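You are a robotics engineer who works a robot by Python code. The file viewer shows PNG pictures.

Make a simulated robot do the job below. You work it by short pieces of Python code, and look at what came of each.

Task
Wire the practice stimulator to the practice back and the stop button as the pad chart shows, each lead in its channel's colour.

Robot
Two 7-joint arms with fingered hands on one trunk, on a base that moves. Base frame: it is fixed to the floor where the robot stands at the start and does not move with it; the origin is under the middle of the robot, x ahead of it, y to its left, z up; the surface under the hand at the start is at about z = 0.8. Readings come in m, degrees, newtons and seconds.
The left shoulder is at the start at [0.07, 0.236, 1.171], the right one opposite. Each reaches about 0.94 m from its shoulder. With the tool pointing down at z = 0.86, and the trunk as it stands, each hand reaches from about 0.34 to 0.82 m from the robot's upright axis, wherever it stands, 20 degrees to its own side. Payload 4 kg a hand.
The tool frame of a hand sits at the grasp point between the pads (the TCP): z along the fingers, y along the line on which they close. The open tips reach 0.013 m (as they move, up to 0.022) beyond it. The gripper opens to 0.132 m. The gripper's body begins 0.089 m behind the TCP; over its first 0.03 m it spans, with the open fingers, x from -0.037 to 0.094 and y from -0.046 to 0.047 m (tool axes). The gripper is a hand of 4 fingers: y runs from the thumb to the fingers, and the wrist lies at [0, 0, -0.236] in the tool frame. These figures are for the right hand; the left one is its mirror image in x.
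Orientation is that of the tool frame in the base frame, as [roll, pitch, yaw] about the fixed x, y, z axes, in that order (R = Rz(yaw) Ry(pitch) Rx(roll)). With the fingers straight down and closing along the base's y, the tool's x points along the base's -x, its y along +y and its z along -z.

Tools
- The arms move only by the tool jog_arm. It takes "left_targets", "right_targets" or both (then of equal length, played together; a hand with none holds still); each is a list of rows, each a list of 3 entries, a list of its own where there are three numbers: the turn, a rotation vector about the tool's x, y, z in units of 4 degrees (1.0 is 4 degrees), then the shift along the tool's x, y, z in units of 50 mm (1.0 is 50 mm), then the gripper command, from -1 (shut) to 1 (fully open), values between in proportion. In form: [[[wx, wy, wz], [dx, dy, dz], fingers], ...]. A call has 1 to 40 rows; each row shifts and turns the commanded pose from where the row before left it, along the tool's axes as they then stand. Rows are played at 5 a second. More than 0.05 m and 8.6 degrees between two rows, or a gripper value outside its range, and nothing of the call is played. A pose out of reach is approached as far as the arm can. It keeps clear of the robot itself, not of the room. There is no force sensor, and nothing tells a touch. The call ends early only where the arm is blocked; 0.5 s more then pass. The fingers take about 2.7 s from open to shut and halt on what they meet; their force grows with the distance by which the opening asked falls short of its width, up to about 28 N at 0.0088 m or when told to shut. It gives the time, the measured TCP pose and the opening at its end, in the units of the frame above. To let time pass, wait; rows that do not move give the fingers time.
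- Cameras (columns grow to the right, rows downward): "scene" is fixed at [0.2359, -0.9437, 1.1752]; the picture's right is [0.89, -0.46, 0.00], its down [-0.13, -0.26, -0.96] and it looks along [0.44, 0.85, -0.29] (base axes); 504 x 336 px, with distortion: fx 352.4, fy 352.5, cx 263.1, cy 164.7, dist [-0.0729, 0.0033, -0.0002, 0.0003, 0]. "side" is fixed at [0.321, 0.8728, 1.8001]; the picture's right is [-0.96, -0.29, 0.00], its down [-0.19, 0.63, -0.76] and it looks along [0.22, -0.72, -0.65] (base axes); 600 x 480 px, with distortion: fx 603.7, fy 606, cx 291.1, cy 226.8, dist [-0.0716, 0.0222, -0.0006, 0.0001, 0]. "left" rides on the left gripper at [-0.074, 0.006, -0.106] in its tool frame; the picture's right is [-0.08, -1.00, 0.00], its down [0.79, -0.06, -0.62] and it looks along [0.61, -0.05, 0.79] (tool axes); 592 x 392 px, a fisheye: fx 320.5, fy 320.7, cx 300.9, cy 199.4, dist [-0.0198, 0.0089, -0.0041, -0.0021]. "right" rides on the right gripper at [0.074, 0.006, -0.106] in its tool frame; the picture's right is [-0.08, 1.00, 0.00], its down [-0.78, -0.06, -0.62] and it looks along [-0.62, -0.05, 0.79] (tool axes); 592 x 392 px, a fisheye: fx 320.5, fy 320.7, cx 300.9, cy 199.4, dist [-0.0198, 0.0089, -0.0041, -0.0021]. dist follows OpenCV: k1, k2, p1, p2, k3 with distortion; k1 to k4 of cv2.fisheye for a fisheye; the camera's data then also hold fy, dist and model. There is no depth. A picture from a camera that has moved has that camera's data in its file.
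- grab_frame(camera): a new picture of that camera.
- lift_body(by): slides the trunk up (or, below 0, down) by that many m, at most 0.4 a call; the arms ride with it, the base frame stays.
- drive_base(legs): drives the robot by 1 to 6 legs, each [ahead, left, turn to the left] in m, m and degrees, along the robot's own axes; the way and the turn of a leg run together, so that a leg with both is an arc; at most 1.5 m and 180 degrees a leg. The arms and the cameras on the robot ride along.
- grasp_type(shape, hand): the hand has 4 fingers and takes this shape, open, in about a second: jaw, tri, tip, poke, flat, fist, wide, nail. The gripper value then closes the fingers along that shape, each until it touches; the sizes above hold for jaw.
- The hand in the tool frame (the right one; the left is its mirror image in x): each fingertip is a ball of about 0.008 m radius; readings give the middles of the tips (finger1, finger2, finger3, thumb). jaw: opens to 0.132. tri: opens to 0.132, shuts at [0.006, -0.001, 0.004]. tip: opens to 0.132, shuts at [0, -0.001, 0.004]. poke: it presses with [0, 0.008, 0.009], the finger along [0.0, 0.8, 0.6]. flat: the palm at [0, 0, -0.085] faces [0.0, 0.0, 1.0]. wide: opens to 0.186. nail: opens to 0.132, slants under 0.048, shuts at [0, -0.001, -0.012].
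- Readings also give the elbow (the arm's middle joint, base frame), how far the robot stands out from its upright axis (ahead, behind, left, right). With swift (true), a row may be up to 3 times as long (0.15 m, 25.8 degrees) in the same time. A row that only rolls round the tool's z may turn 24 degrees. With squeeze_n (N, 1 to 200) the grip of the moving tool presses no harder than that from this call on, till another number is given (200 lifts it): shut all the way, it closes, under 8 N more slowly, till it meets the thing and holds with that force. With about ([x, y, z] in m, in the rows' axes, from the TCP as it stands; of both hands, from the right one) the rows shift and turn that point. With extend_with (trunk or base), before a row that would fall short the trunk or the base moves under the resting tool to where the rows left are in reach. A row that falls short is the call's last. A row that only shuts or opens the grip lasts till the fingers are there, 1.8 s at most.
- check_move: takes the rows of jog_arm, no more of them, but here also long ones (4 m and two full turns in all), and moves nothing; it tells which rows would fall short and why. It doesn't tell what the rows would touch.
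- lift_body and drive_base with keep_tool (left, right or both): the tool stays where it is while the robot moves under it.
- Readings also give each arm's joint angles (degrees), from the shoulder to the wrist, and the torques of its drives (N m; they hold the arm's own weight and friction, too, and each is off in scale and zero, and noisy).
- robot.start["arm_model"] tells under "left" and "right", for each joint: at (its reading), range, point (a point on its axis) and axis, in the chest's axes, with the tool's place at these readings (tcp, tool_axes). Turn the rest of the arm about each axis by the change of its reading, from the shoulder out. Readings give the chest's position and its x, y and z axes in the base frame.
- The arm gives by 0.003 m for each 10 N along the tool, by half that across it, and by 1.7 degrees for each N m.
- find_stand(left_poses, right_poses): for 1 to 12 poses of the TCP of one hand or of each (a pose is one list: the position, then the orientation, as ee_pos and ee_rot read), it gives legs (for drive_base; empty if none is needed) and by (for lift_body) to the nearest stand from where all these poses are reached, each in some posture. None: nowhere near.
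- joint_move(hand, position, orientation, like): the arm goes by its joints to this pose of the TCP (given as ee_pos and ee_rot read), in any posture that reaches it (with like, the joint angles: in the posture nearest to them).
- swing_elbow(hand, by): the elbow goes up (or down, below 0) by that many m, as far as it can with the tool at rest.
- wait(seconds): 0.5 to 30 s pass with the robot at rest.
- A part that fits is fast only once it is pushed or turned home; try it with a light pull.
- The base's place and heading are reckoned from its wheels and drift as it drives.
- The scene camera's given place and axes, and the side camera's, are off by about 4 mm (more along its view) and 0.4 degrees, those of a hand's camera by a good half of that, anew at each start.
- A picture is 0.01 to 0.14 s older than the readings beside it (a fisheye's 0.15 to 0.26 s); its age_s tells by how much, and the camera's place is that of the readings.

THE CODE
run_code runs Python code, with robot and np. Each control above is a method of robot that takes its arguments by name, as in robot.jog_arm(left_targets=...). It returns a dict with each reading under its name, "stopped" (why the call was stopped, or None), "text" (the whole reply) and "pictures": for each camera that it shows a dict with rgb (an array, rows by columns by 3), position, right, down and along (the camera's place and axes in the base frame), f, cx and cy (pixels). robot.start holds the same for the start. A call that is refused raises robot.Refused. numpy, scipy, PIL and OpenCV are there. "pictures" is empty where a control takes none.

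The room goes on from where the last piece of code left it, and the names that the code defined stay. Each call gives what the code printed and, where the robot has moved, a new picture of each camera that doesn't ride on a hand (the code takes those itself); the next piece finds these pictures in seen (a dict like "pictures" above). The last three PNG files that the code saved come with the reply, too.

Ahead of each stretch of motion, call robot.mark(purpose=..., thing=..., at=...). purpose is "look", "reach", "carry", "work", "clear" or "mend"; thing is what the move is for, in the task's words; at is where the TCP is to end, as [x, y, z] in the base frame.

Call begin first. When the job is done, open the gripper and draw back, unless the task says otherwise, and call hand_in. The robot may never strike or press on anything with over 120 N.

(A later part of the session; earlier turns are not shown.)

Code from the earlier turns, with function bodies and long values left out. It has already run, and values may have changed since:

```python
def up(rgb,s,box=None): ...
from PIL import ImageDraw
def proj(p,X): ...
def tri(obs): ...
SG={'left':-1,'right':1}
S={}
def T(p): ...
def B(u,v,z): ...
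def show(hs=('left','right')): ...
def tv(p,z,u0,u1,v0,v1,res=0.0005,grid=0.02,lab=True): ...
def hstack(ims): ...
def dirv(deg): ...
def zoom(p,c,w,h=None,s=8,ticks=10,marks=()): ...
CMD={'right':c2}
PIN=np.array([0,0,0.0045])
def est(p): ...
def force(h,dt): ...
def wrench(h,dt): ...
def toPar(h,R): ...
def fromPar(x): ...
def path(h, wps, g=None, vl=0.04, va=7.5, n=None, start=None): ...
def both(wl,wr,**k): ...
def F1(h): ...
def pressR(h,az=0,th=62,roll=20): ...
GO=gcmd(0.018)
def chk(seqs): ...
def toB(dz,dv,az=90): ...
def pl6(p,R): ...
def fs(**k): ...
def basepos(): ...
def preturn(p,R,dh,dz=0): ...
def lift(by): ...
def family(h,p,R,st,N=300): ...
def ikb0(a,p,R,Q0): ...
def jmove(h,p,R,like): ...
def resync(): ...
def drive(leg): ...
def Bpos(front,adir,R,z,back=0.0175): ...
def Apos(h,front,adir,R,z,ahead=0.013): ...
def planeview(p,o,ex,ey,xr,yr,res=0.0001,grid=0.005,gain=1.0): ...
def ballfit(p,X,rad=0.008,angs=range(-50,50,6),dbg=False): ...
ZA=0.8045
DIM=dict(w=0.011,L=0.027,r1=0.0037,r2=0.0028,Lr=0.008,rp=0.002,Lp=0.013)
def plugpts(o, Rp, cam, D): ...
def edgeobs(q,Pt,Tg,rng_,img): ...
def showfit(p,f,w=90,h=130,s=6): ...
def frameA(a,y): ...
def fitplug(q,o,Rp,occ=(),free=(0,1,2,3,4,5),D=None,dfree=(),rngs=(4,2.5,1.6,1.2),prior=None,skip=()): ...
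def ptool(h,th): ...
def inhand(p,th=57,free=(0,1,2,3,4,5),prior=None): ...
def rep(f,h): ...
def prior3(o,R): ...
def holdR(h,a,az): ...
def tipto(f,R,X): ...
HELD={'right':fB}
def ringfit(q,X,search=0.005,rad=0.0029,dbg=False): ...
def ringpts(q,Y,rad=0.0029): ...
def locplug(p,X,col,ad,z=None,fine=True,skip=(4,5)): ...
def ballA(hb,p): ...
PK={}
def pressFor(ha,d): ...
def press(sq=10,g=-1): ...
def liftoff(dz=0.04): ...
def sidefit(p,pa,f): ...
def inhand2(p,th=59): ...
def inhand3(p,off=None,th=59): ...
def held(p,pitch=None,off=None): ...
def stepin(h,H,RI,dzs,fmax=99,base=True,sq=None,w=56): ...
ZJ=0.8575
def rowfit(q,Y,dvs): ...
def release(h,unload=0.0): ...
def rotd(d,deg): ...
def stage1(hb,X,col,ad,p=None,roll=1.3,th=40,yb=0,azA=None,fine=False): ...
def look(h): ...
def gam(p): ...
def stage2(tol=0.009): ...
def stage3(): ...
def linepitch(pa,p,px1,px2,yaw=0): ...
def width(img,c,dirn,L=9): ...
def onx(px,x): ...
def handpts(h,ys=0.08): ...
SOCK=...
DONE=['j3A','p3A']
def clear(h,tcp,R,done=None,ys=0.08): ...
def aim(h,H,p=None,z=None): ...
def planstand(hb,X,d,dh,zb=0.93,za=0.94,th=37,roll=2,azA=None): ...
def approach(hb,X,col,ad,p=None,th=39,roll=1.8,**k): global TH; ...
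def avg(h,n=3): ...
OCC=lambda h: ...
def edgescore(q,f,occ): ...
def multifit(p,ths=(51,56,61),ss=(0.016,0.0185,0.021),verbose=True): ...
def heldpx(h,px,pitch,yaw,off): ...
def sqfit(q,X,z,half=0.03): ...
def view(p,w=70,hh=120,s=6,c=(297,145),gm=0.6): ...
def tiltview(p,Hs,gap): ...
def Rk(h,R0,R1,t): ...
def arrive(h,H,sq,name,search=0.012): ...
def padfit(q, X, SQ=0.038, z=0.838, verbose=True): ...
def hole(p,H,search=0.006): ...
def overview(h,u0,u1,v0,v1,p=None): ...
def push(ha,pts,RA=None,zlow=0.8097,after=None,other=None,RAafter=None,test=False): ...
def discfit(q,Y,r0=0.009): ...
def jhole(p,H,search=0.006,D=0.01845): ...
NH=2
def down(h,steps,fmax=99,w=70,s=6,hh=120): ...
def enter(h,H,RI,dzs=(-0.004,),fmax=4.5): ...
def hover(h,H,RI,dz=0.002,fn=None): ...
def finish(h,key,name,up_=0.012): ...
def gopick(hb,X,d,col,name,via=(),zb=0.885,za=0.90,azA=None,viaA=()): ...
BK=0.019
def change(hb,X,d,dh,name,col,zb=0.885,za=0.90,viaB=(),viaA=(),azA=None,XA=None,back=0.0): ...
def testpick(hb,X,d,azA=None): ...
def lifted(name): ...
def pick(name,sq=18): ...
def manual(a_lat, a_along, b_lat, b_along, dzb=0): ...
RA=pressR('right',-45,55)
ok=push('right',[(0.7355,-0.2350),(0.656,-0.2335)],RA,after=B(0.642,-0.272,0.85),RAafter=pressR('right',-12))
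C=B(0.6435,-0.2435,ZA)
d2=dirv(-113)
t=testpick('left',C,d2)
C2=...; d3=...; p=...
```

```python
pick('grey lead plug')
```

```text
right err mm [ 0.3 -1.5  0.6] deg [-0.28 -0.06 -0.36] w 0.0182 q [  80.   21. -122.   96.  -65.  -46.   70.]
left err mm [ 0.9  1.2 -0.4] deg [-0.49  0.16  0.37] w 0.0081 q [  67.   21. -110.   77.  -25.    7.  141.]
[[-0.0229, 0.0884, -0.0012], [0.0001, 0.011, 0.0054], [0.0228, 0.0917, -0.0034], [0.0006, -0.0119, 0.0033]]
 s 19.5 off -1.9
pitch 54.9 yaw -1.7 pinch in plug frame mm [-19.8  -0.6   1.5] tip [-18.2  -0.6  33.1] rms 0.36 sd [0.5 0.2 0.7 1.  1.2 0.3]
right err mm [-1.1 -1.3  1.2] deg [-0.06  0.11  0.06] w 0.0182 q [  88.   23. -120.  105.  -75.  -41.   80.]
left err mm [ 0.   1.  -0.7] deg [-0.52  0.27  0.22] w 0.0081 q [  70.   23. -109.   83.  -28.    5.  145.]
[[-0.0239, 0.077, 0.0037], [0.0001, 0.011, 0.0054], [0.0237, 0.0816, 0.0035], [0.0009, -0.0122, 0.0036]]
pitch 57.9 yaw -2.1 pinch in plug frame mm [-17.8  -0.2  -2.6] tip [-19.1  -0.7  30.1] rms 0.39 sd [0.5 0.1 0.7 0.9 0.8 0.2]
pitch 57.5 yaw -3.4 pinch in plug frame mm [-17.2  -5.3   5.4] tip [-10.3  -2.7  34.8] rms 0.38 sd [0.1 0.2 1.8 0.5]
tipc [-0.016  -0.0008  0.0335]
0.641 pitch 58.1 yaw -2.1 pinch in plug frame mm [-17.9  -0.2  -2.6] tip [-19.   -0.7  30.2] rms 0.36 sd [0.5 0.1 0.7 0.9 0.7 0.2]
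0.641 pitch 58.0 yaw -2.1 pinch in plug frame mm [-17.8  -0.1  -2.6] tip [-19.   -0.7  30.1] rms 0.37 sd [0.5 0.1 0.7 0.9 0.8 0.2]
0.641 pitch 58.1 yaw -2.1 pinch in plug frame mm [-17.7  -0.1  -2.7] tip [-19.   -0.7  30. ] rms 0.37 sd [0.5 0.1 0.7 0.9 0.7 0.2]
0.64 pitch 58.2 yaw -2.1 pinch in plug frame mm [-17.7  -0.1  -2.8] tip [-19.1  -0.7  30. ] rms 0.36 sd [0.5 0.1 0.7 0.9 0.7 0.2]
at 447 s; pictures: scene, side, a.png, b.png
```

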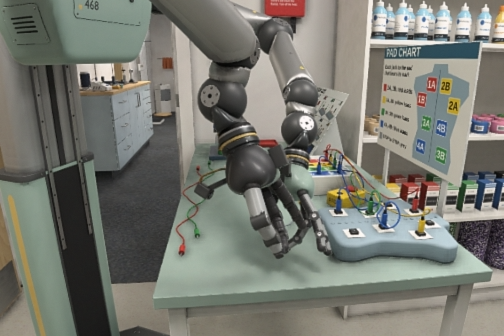

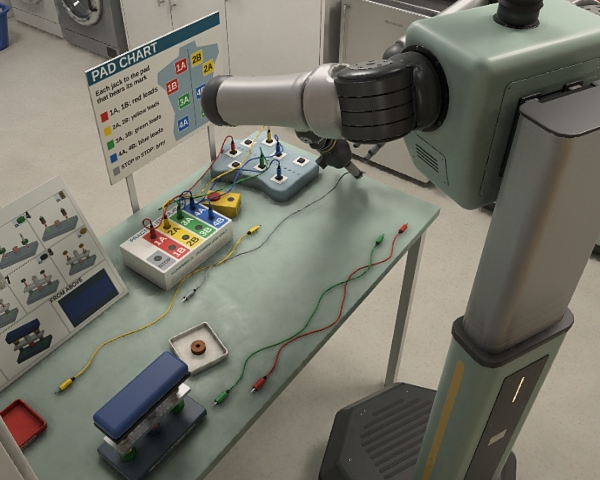

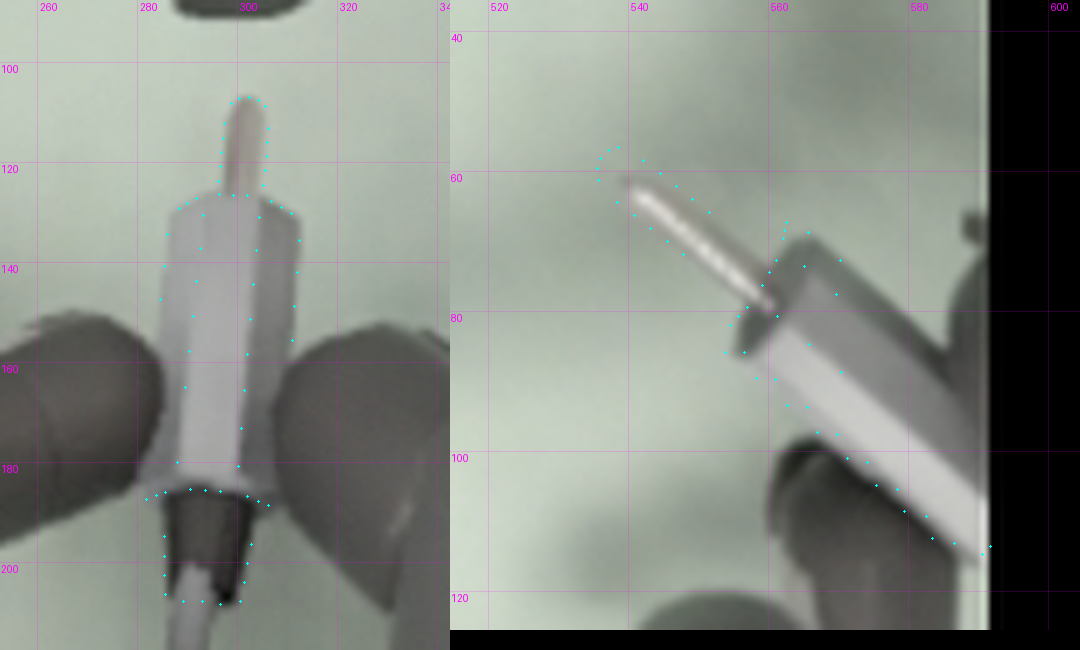

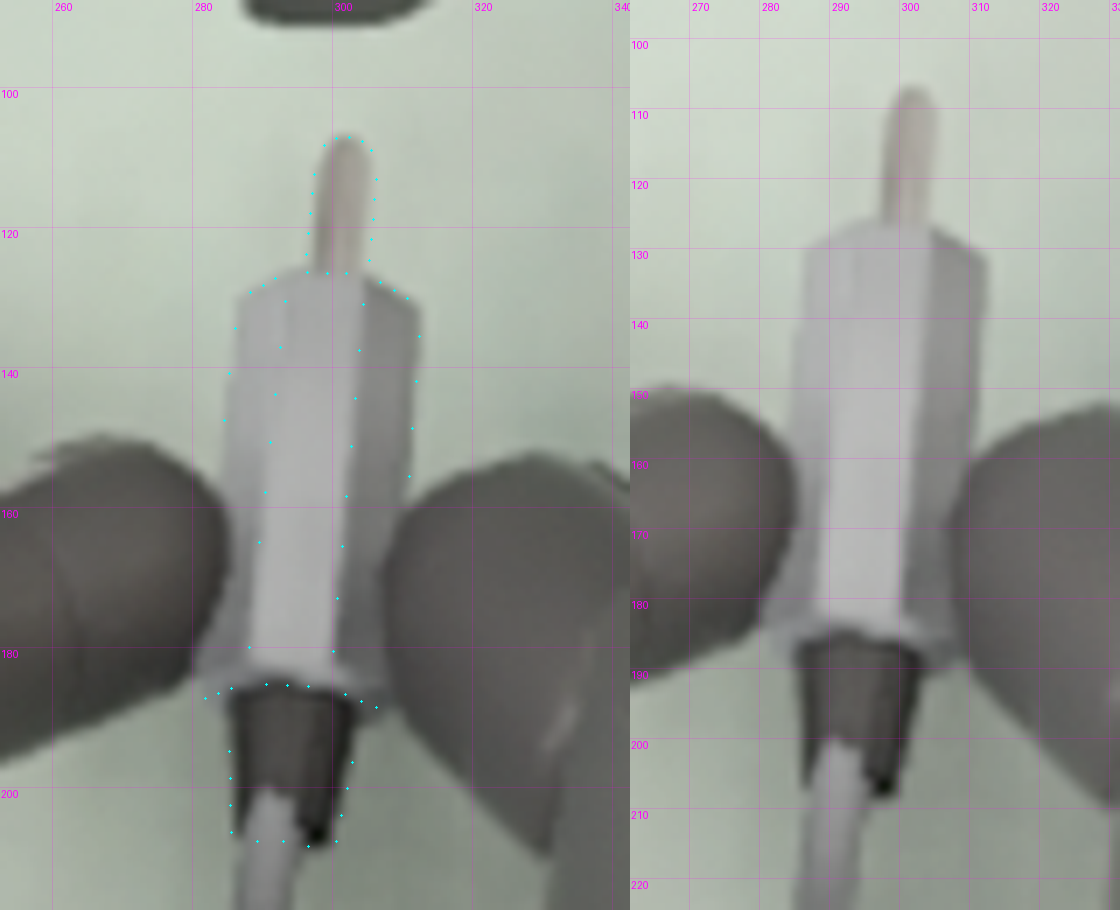

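```python
print(PIN,DIM,SG,GO,NH,BK)
show()
```

```text
[0.     0.     0.0045] {'w': 0.0112, 'L': 0.0268, 'r1': 0.0037, 'r2': 0.0028, 'Lr': 0.008, 'rp': 0.002, 'Lp': 0.014} {'left': -1, 'right': 1} -0.7272727272727273 2 0.019
left uvz [ 0.6457 -0.2327  0.854 ] rot [177.0, 38.7, 41.7] w 0.0081 q [70.4, 23.3, -109.0, 83.0, -27.5, 5.2, 144.7]
right uvz [ 0.6176 -0.3629  0.9216] rot [-157.7, 26.1, 146.7] w 0.0182 q [88.2, 22.8, -120.1, 105.3, -75.4, -40.7, 79.6]
t 447.1 base [0.2055, -0.0308, -46.3] chest [0.2076 0.0437 1.3624]
at 447 s; pictures: none, as the robot has not moved
```

```python
h='left';pB=avg(h)
f=heldpx(h,(302.0,110.6),57.5,-2.2,-0.0012);HELD[h]=f
import re
def clear(h,tcp,R,done=None,ys=0.08):
    out=[]
    for k,(P_,r) in handpts(h,ys).items():
        W=np.array([T(tcp+R@x) for x in P_]);best=(9,'')
        for s in (DONE if done is None else done):
            c=np.array(SOCK[s])
            for z0,z1,rad in[(0,0.027,0.006),(0.027,0.037,0.0035)]:
                d=np.hypot(np.maximum(np.hypot(*(W[:,:2]-c[:2]).T)-rad,0),np.maximum(W[:,2]-c[2]-z1,0))-r
                if d.min()<best[0]: best=(d.min(),s)
        d=np.hypot(np.maximum(np.hypot(W[:,0]-0.887,W[:,1]-0.06)-0.017,0),np.maximum(W[:,2]-0.846,0))-r
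        if d.min()<best[0]: best=(d.min(),'BUTTON')
        for nm,u0,u1,v0,v1,z in(('stim',0.775,0.93,0.113,0.358,ZJ),('back',0.76,1.03,-0.237,-0.035,0.840)):
            du=np.maximum(np.maximum(u0-W[:,0],W[:,0]-u1),0);dv=np.maximum(np.maximum(v0-W[:,1],W[:,1]-v1),0);d=np.sqrt(du**2+dv**2+np.maximum(W[:,2]-z,0)**2)-r
            if d.min()<best[0]: best=(d.min(),nm)
        out.append('%s %d(%s)'%(k,best[0]*1000,best[1]))
    return ' | '.join(out)
H=B(*SOCK['pS'])
for az in(-40,-30,-20,-10,0,10):
    RI=holdR(h,f['a'],az);print(az,clear(h,tipto(f,RI,H-[0,0,0.014]),RI))
sc=robot.grab_frame(camera='scene')['pictures']['scene'];sd=robot.grab_frame(camera='side')['pictures']['side']
tv(sd,0.804,0.40,1.08,-0.32,0.72,0.0008,0.05).save('a.png')
hstack([up(gam(pB)['rgb'],1.5),view(pB,70,130,5,(297,160))]).save('b.png')
up(gam(sc)['rgb'],2.5).save('c.png')
```

```text
tipc [-16.6  -0.8  32.8]
-40 thumb 4(BUTTON) | f2 26(BUTTON) | spare_lo 16(back) | spare_hi 22(back) | cam 30(stim)
-30 thumb 5(BUTTON) | f2 26(BUTTON) | spare_lo 5(back) | spare_hi 22(back) | cam 38(stim)
-20 thumb 6(BUTTON) | f2 25(BUTTON) | spare_lo -1(back) | spare_hi 22(back) | cam 50(stim)
-10 thumb 8(BUTTON) | f2 24(BUTTON) | spare_lo -2(back) | spare_hi 22(back) | cam 65(stim)
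0 thumb 10(BUTTON) | f2 23(BUTTON) | spare_lo -2(back) | spare_hi 22(back) | cam 77(back)
10 thumb 12(BUTTON) | f2 22(BUTTON) | spare_lo -2(back) | spare_hi 22(back) | cam 63(back)
at 447 s; pictures: a.png, b.png, c.png
```

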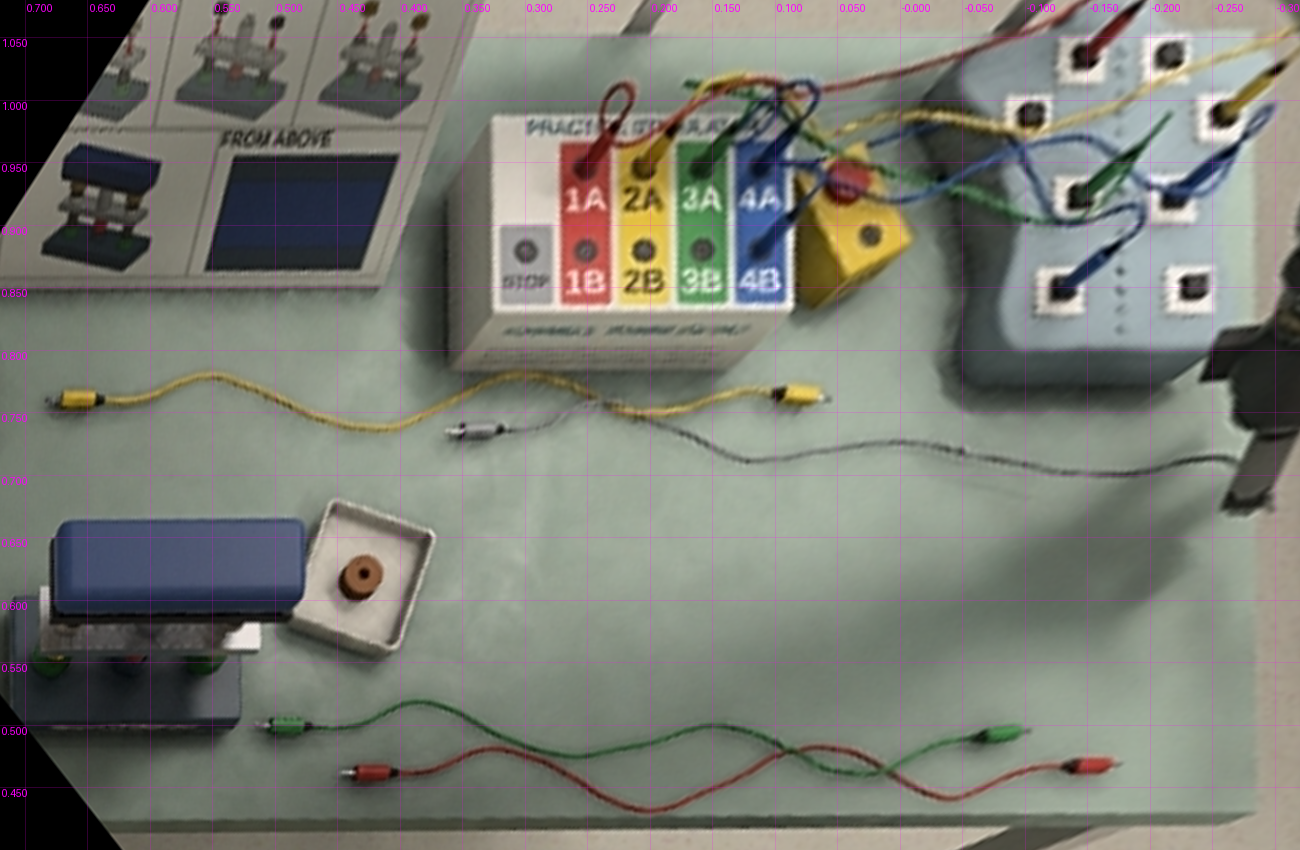

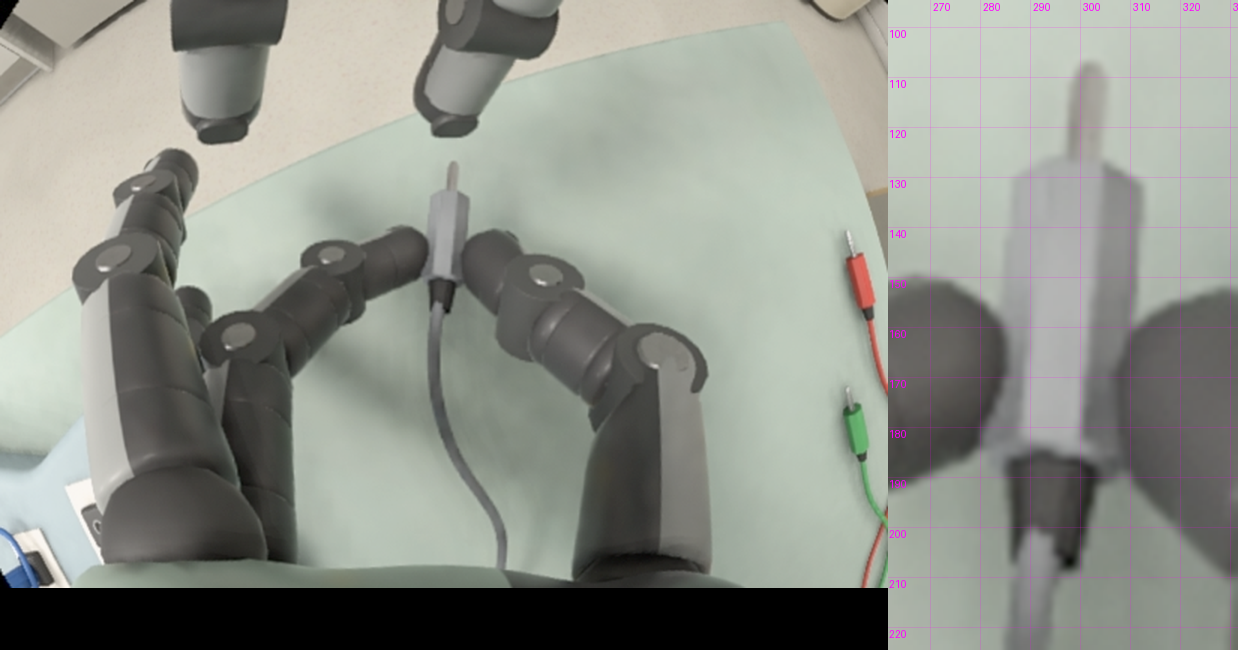

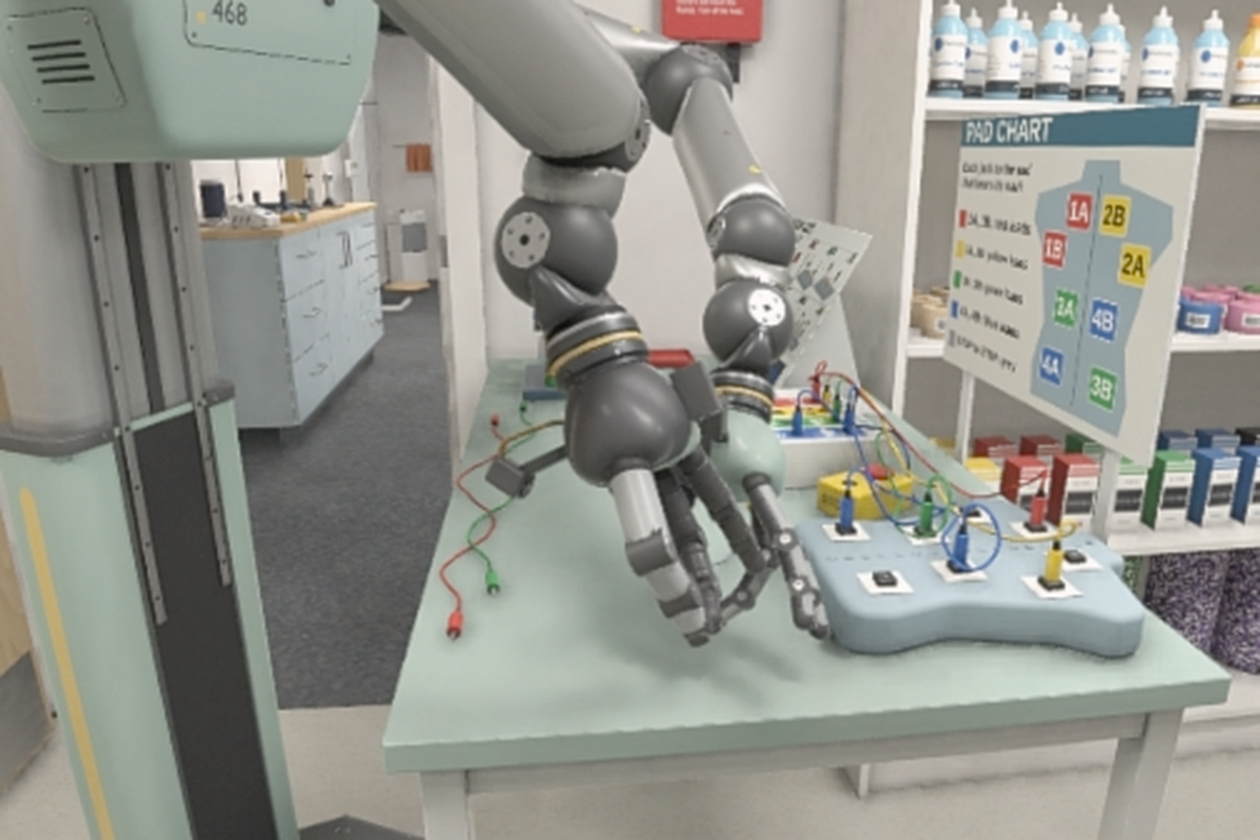

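```python
sds=[robot.grab_frame(camera='side')['pictures']['side'] for i in range(4)];sd=dict(sds[0],rgb=np.mean([x['rgb'].astype(float) for x in sds],0).round().astype(np.uint8))
u0,u1,v0,v1=0.72,0.98,-0.16,0.20;res=0.0003
im=tv(gam(sd),0.838,u0+0.01,u1+0.01,v0,v1,res,0.02);d=ImageDraw.Draw(im,'RGBA')
for az,colr in((-28,(255,0,0,255)),):
    RI=holdR(h,f['a'],az);tcp=tipto(f,RI,H-[0,0,0.014]);print(az,T(tcp),clear(h,tcp,RI))
    for k,(P_,r) in handpts(h).items():
        for x,rr in list(zip(P_,r))[::4]:
            w=T(tcp+RI@x)
            if w[2]-rr<0.875:
                c=((v1-w[1])/res,(u1-w[0])/res);d.ellipse([c[0]-rr/res,c[1]-rr/res,c[0]+rr/res,c[1]+rr/res],outline=colr);d.text(c,'%d'%((w[2]-rr)*1000),fill=colr)
im.save('a.png')
```

```text
-28 [0.8521 0.0382 0.8576] thumb 5(BUTTON) | f2 25(BUTTON) | spare_lo 3(back) | spare_hi 22(back) | cam 40(stim)
at 447 s; pictures: a.png
```

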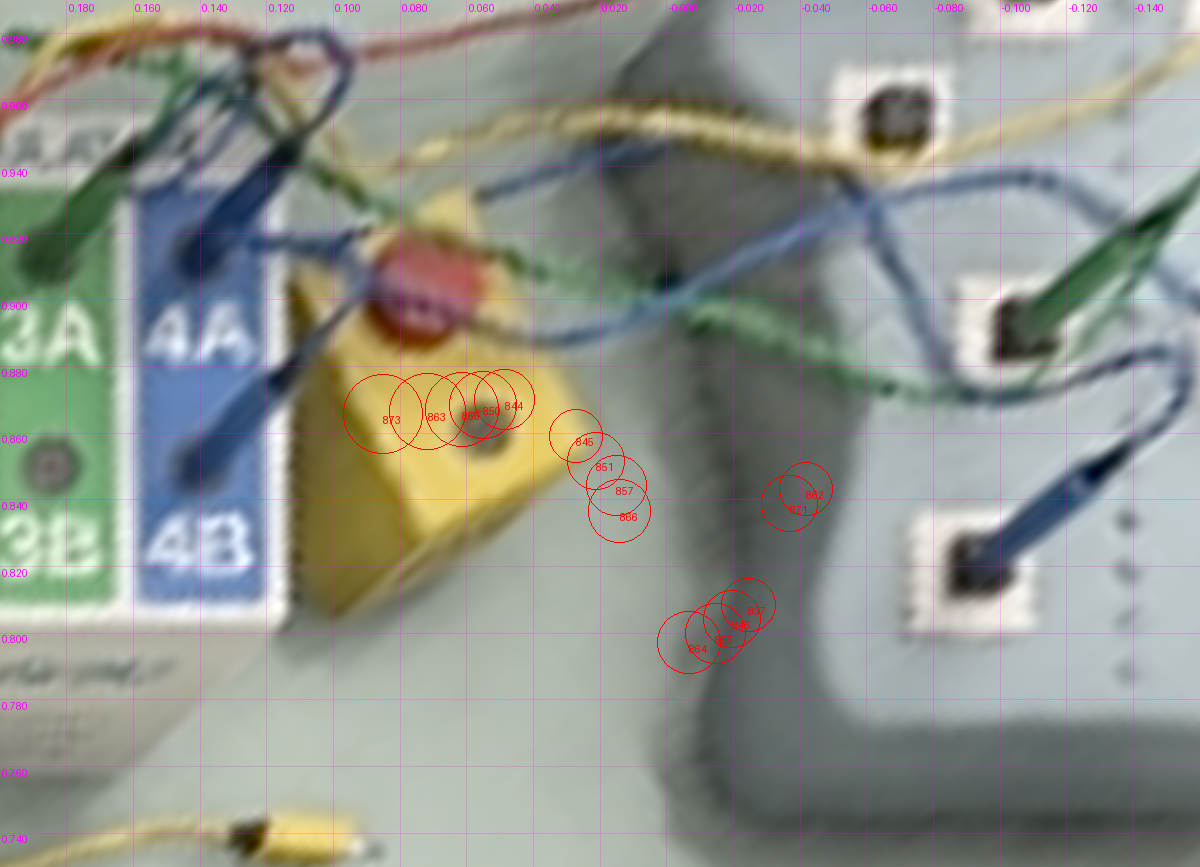

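```python
h='left';H=B(0.856,0.040,0.833);RI=holdR(h,f['a'],-24);R0=CMD[h][1]
end=tipto(f,RI,H+[0,0,0.032])
wps=[(B(0.69,-0.12,0.925),Rk(h,R0,RI,0.4)),(B(0.79,0.02,0.94),Rk(h,R0,RI,0.9)),(end+B(-0.008,0.002,0.018),RI),(end,RI)]
sq={h:path(h,wps,vl=0.045)}
for s in sq[h]: print(T(s[0]).round(3),clear(h,s[0],s[1]))
t=chk(sq);print(t)
if t.startswith('every'): p,Y=arrive(h,H,sq,'grey lead',search=0.010)
```

```text
[ 0.648 -0.224  0.863] thumb 116(back) | f2 77(back) | spare_lo 69(back) | spare_hi 28(back) | cam 166(back)
[ 0.654 -0.206  0.878] thumb 113(back) | f2 85(back) | spare_lo 77(back) | spare_hi 37(back) | cam 183(back)
[ 0.66  -0.187  0.892] thumb 110(back) | f2 92(back) | spare_lo 88(back) | spare_hi 54(back) | cam 196(back)
[ 0.667 -0.168  0.905] thumb 108(back) | f2 98(back) | spare_lo 102(back) | spare_hi 71(back) | cam 207(back)
[ 0.675 -0.149  0.915] thumb 105(back) | f2 99(back) | spare_lo 113(back) | spare_hi 87(back) | cam 213(back)
[ 0.684 -0.131  0.922] thumb 101(back) | f2 99(back) | spare_lo 120(back) | spare_hi 99(back) | cam 214(p4A)
[ 0.694 -0.113  0.926] thumb 96(back) | f2 98(back) | spare_lo 124(back) | spare_hi 107(back) | cam 211(p4A)
[ 0.703 -0.093  0.93 ] thumb 91(back) | f2 96(back) | spare_lo 125(back) | spare_hi 106(p4A) | cam 208(p4A)
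[ 0.712 -0.073  0.932] thumb 88(back) | f2 91(p4A) | spare_lo 125(back) | spare_hi 100(p4A) | cam 207(p4A)
[ 0.721 -0.053  0.935] thumb 85(back) | f2 87(p4A) | spare_lo 121(p4A) | spare_hi 95(p4A) | cam 202(back)
[ 0.733 -0.033  0.937] thumb 84(back) | f2 85(p4A) | spare_lo 111(p4A) | spare_hi 91(p4A) | cam 196(back)
[ 0.746 -0.015  0.938] thumb 87(back) | f2 87(p4A) | spare_lo 101(p4A) | spare_hi 86(p4A) | cam 191(back)
[0.763 0.002 0.94 ] thumb 95(back) | f2 91(p4A) | spare_lo 90(p4A) | spare_hi 81(p4A) | cam 183(stim)
[0.784 0.017 0.94 ] thumb 95(j4B) | f2 96(p4A) | spare_lo 79(p4A) | spare_hi 76(p4A) | cam 161(stim)
[0.812 0.03  0.936] thumb 80(j4B) | f2 99(p4A) | spare_lo 65(p4A) | spare_hi 69(p4A) | cam 134(stim)
[0.847 0.044 0.919] thumb 62(BUTTON) | f2 69(BUTTON) | spare_lo 56(p4A) | spare_hi 64(p4A) | cam 98(stim)
[0.853 0.042 0.904] thumb 45(BUTTON) | f2 53(BUTTON) | spare_lo 44(back) | spare_hi 55(p4A) | cam 82(stim)
every row is in reach
left err mm [ 0.6  1.  -0.6] deg [-0.09  0.53  0.02] w 0.0075 q [  87.   53. -123.  107.  -30.  -35.   42.]
ring [0.8524 0.0384 0.833 ] 0.83
at 451 s; pictures: scene, side, a.png, b.png
```

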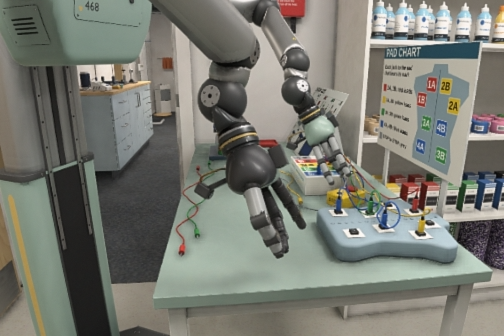

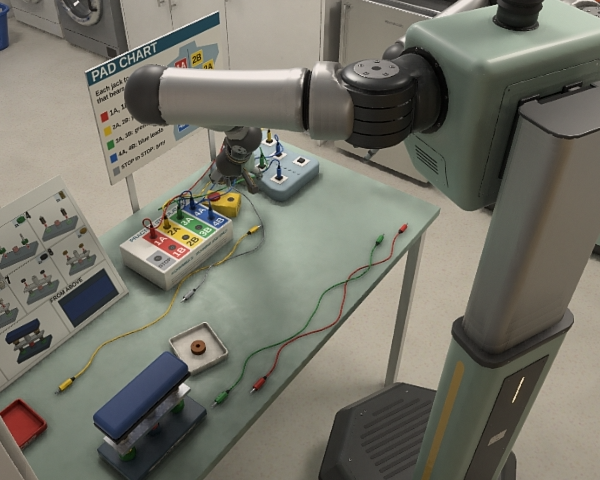

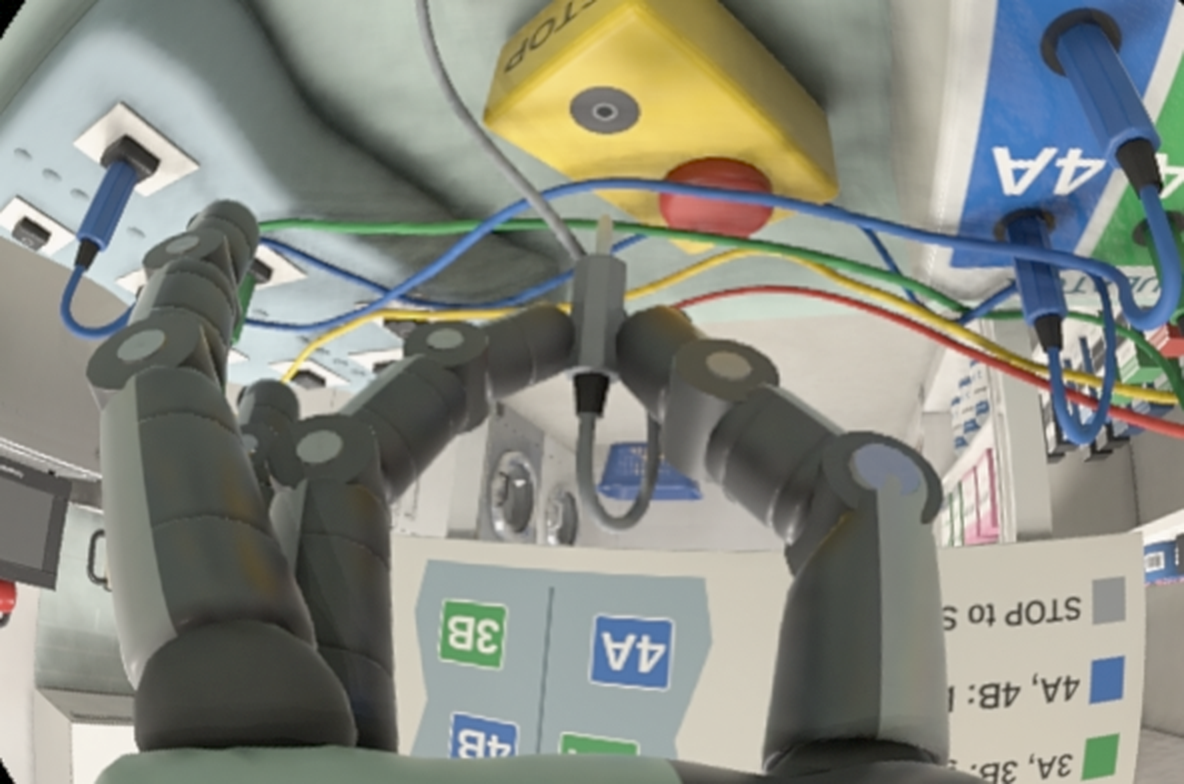

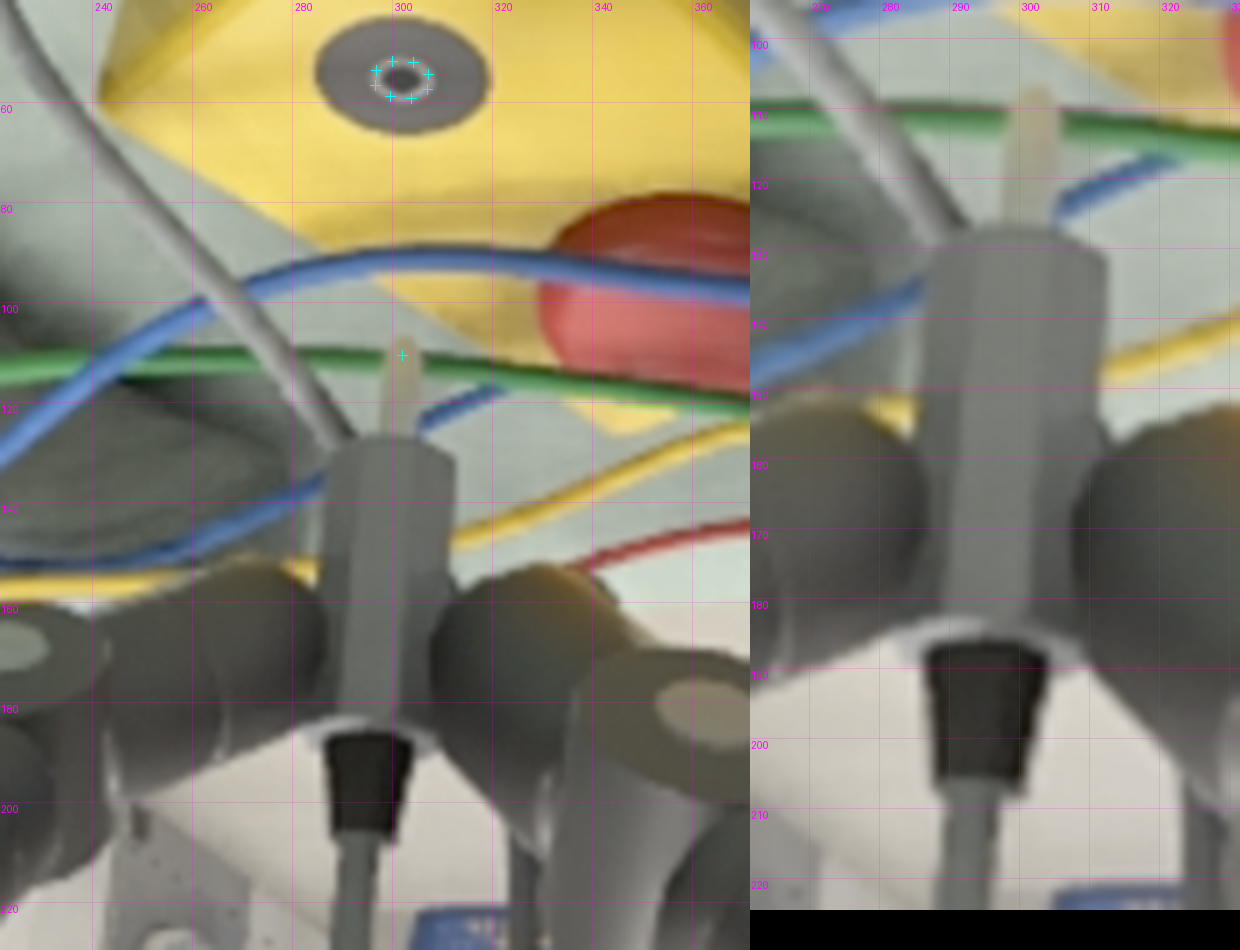

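```python
def favg(c,n=4):
    ps=[robot.grab_frame(camera=c)['pictures'][c] for i in range(n)];return dict(ps[0],rgb=np.mean([x['rgb'].astype(float) for x in ps],0).round().astype(np.uint8))
sc=favg('scene');sd=favg('side');pr=look('right')
tip=CMD[h][0]+CMD[h][1]@f['tipc']
a=proj(sc,tip);b=proj(sd,tip)
hstack([zoom(gam(sc),a,80,80,8,10,marks=[a]),zoom(gam(sd),b+[10,10],80,80,8,10,marks=[b])]).save('a.png')
up(gam(pr)['rgb'],2).save('b.png')
q=est(p);print(discfit(q,Y))
for c,dn in(((285,121),(0.6,-0.8)),((265,97),(0.6,-0.8)),((240,63),(0.6,-0.8)),((220,28),(0.3,-0.9)),((292,222),(0,1))):
    try: print(c,width(p['rgb'],np.array(c,float),np.array(dn)))
    except Exception as e: print(e)
```

```text
(np.float64(0.018199999999999966), array([ 0.,  0., -0.]))
(285, 121) (np.float64(11.3), np.float64(3.2))
(265, 97) (np.float64(14.1), np.float64(1.8))
(240, 63) (np.float64(11.3), np.float64(3.1))
(220, 28) (np.float64(1.1), np.float64(-0.1))
(292, 222) (np.float64(8.7), np.float64(0.0))
at 451 s; pictures: a.png, b.png
```

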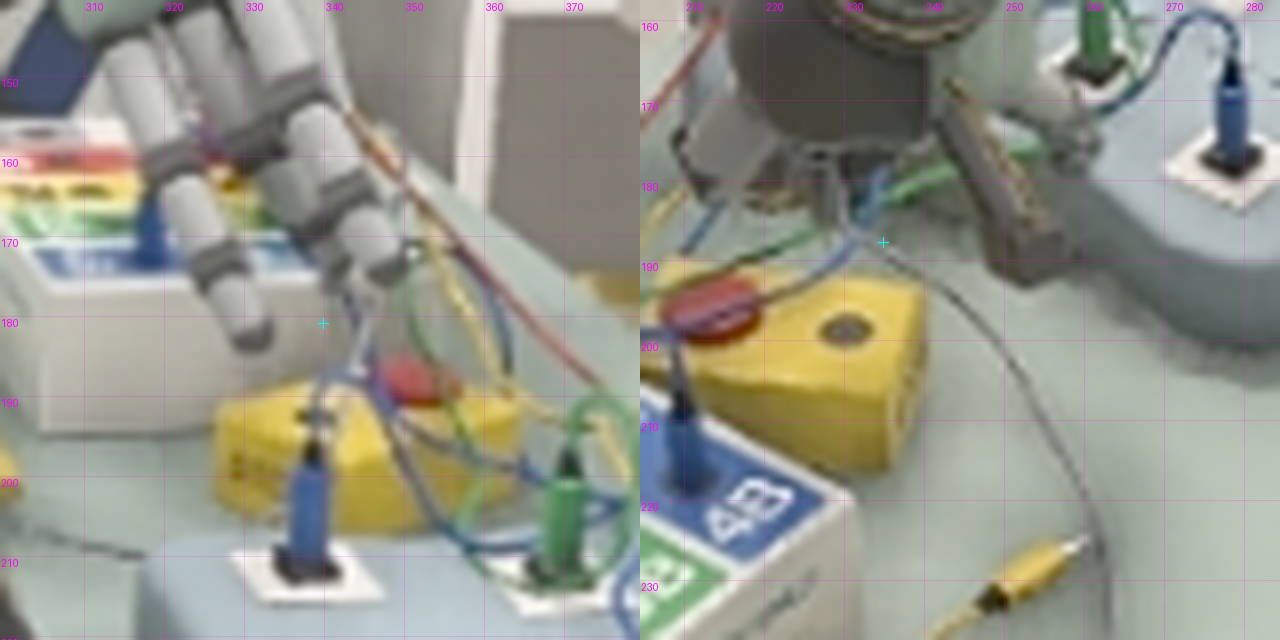

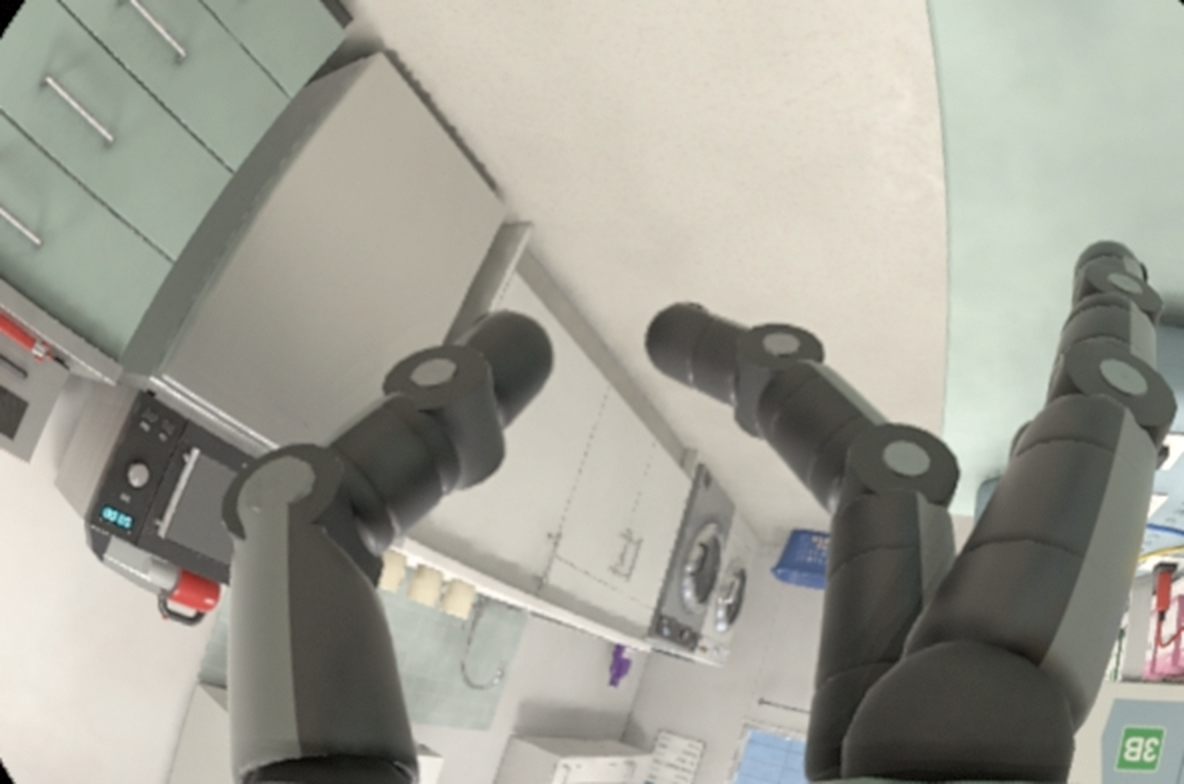

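```python
def shole(p,H,search=0.005,D=0.01845):
    q=est(p);Y,c=ringfit(q,H,search);dd=discfit(q,Y)[0];k=D/dd;cam=q['position'];Yk=cam+(Y-cam)*k;print(' ring',T(Y),round(c,2),'k',round(k,3),'->',T(Yk));return Yk
H=shole(p,Y);p_first=p;Y_first=Y
print(clear(h,tipto(f,RI,H-[0,0,0.014]),RI))
robot.mark(purpose='work',thing='grey lead into the stop button socket',at=tipto(f,RI,H-[0,0,0.014]).round(3).tolist())
H2,im=hover(h,H,RI,0.004,shole);im.save('a.png')
p2=look(h);q1,q2=est(p_first),est(p2);Y2,_=ringfit(q2,H2,0.003)
X=tri([(q1,proj(q1,Y_first)),(q2,proj(q2,Y2))]);print(X, T(X[0] if isinstance(X,tuple) else X))
up(gam(p2)['rgb'],2).save('b.png')
```

```text
ring [0.8524 0.0384 0.833 ] 0.83 k 1.014 -> [0.8539 0.0377 0.8313]
thumb 5(BUTTON) | f2 25(BUTTON) | spare_lo 1(back) | spare_hi 20(back) | cam 43(stim)
 ring [0.8569 0.0358 0.8313] 0.52 k 0.981 -> [0.8547 0.0368 0.8331]
 tip [0.8539 0.0377 0.8353] hole-tip mm [ 0.8 -1.  -2.3] err [0.7 1.8 0.5]
(array([ 0.8063, -0.2574,  0.8407]), [array([-0.8, -0. ]), array([0.8, 0. ])]) [0.8454 0.0412 0.8407]
at 453 s; pictures: scene, side, a.png, b.png
```

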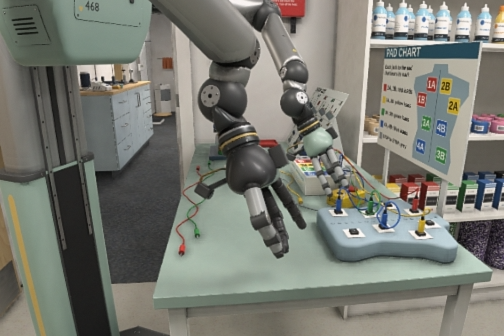

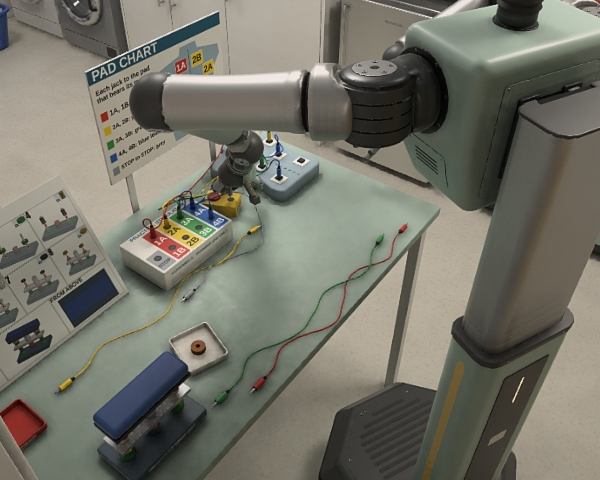

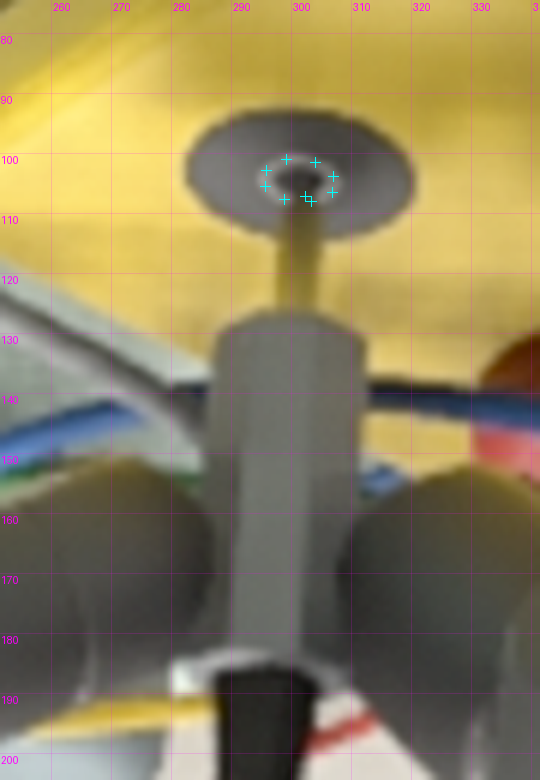

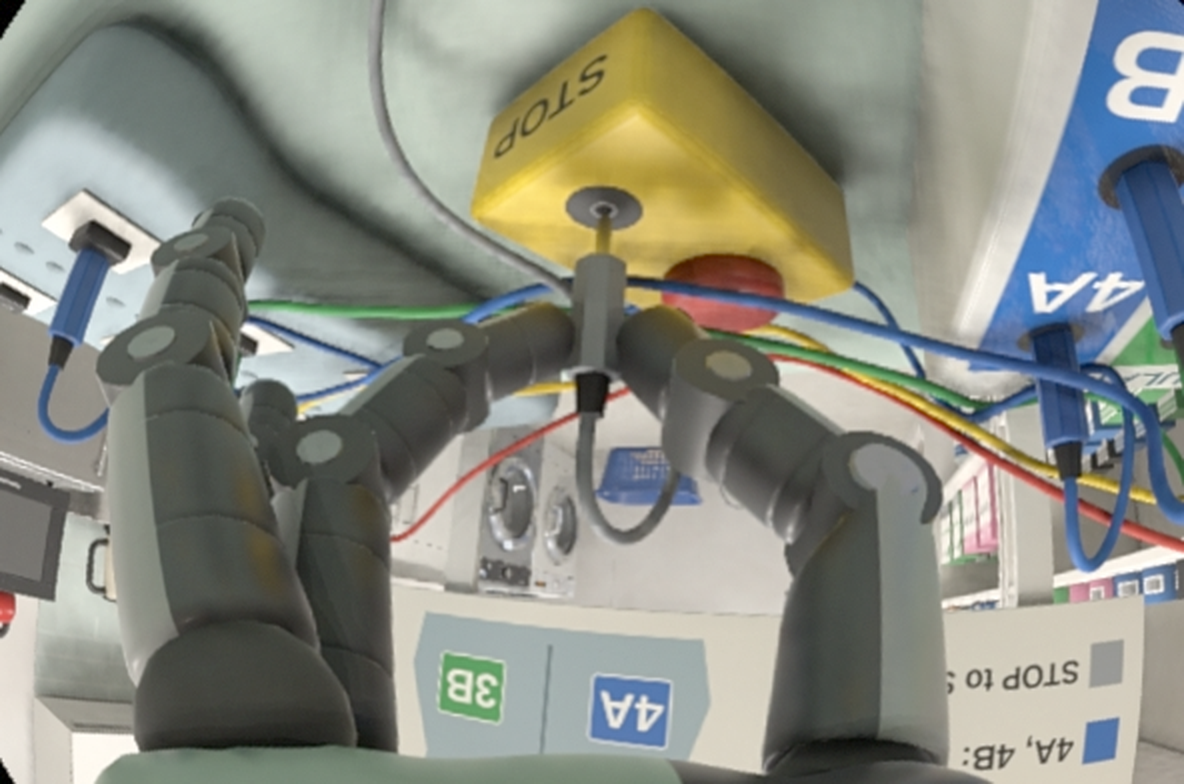

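```python
H=H2
ims,F=enter(h,H,RI,(-0.005,));hstack(ims).save('a.png')
```

```text
-0.005 [-1.   1.   4.1] [-1.4  2.6  0.5] 0.0081
at 454 s; pictures: scene, side, a.png
```

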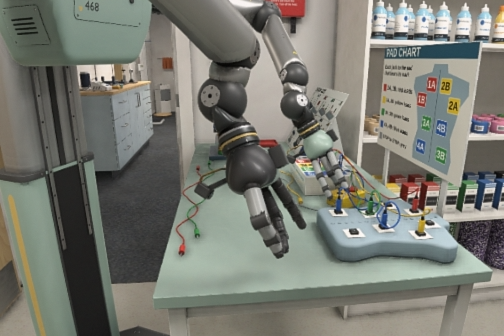

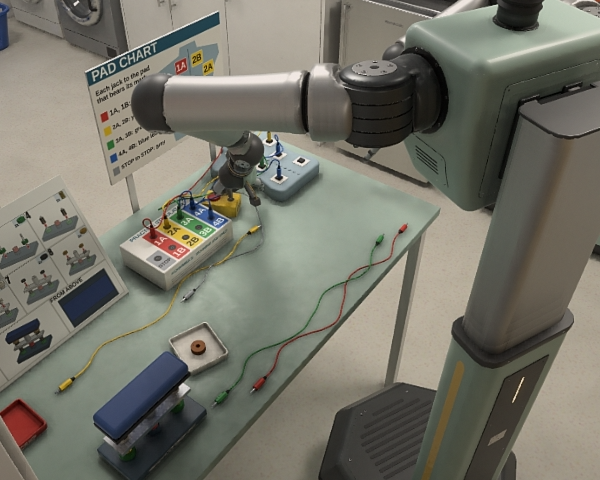

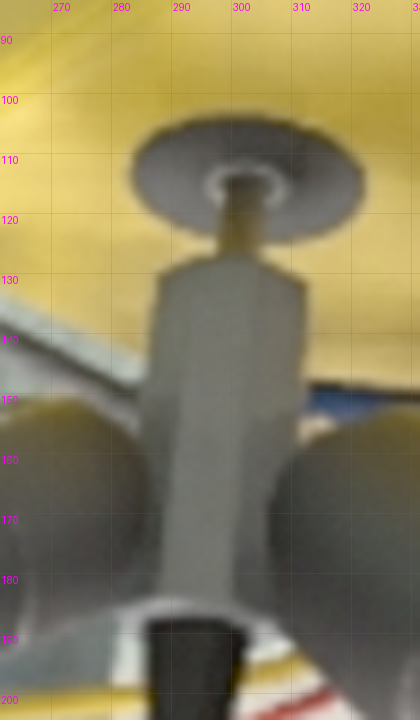

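```python
ims,F=down(h,[0.011,0.004,0.003],fmax=14);p=look(h);hstack(ims).save('a.png');up(gam(p)['rgb'],2).save('b.png')
```

```text
0.011 [-2.1  2.8 14.1] [-0.1  2.5  6.4] 0.0085
at 455 s; pictures: scene, side, a.png, b.png
```

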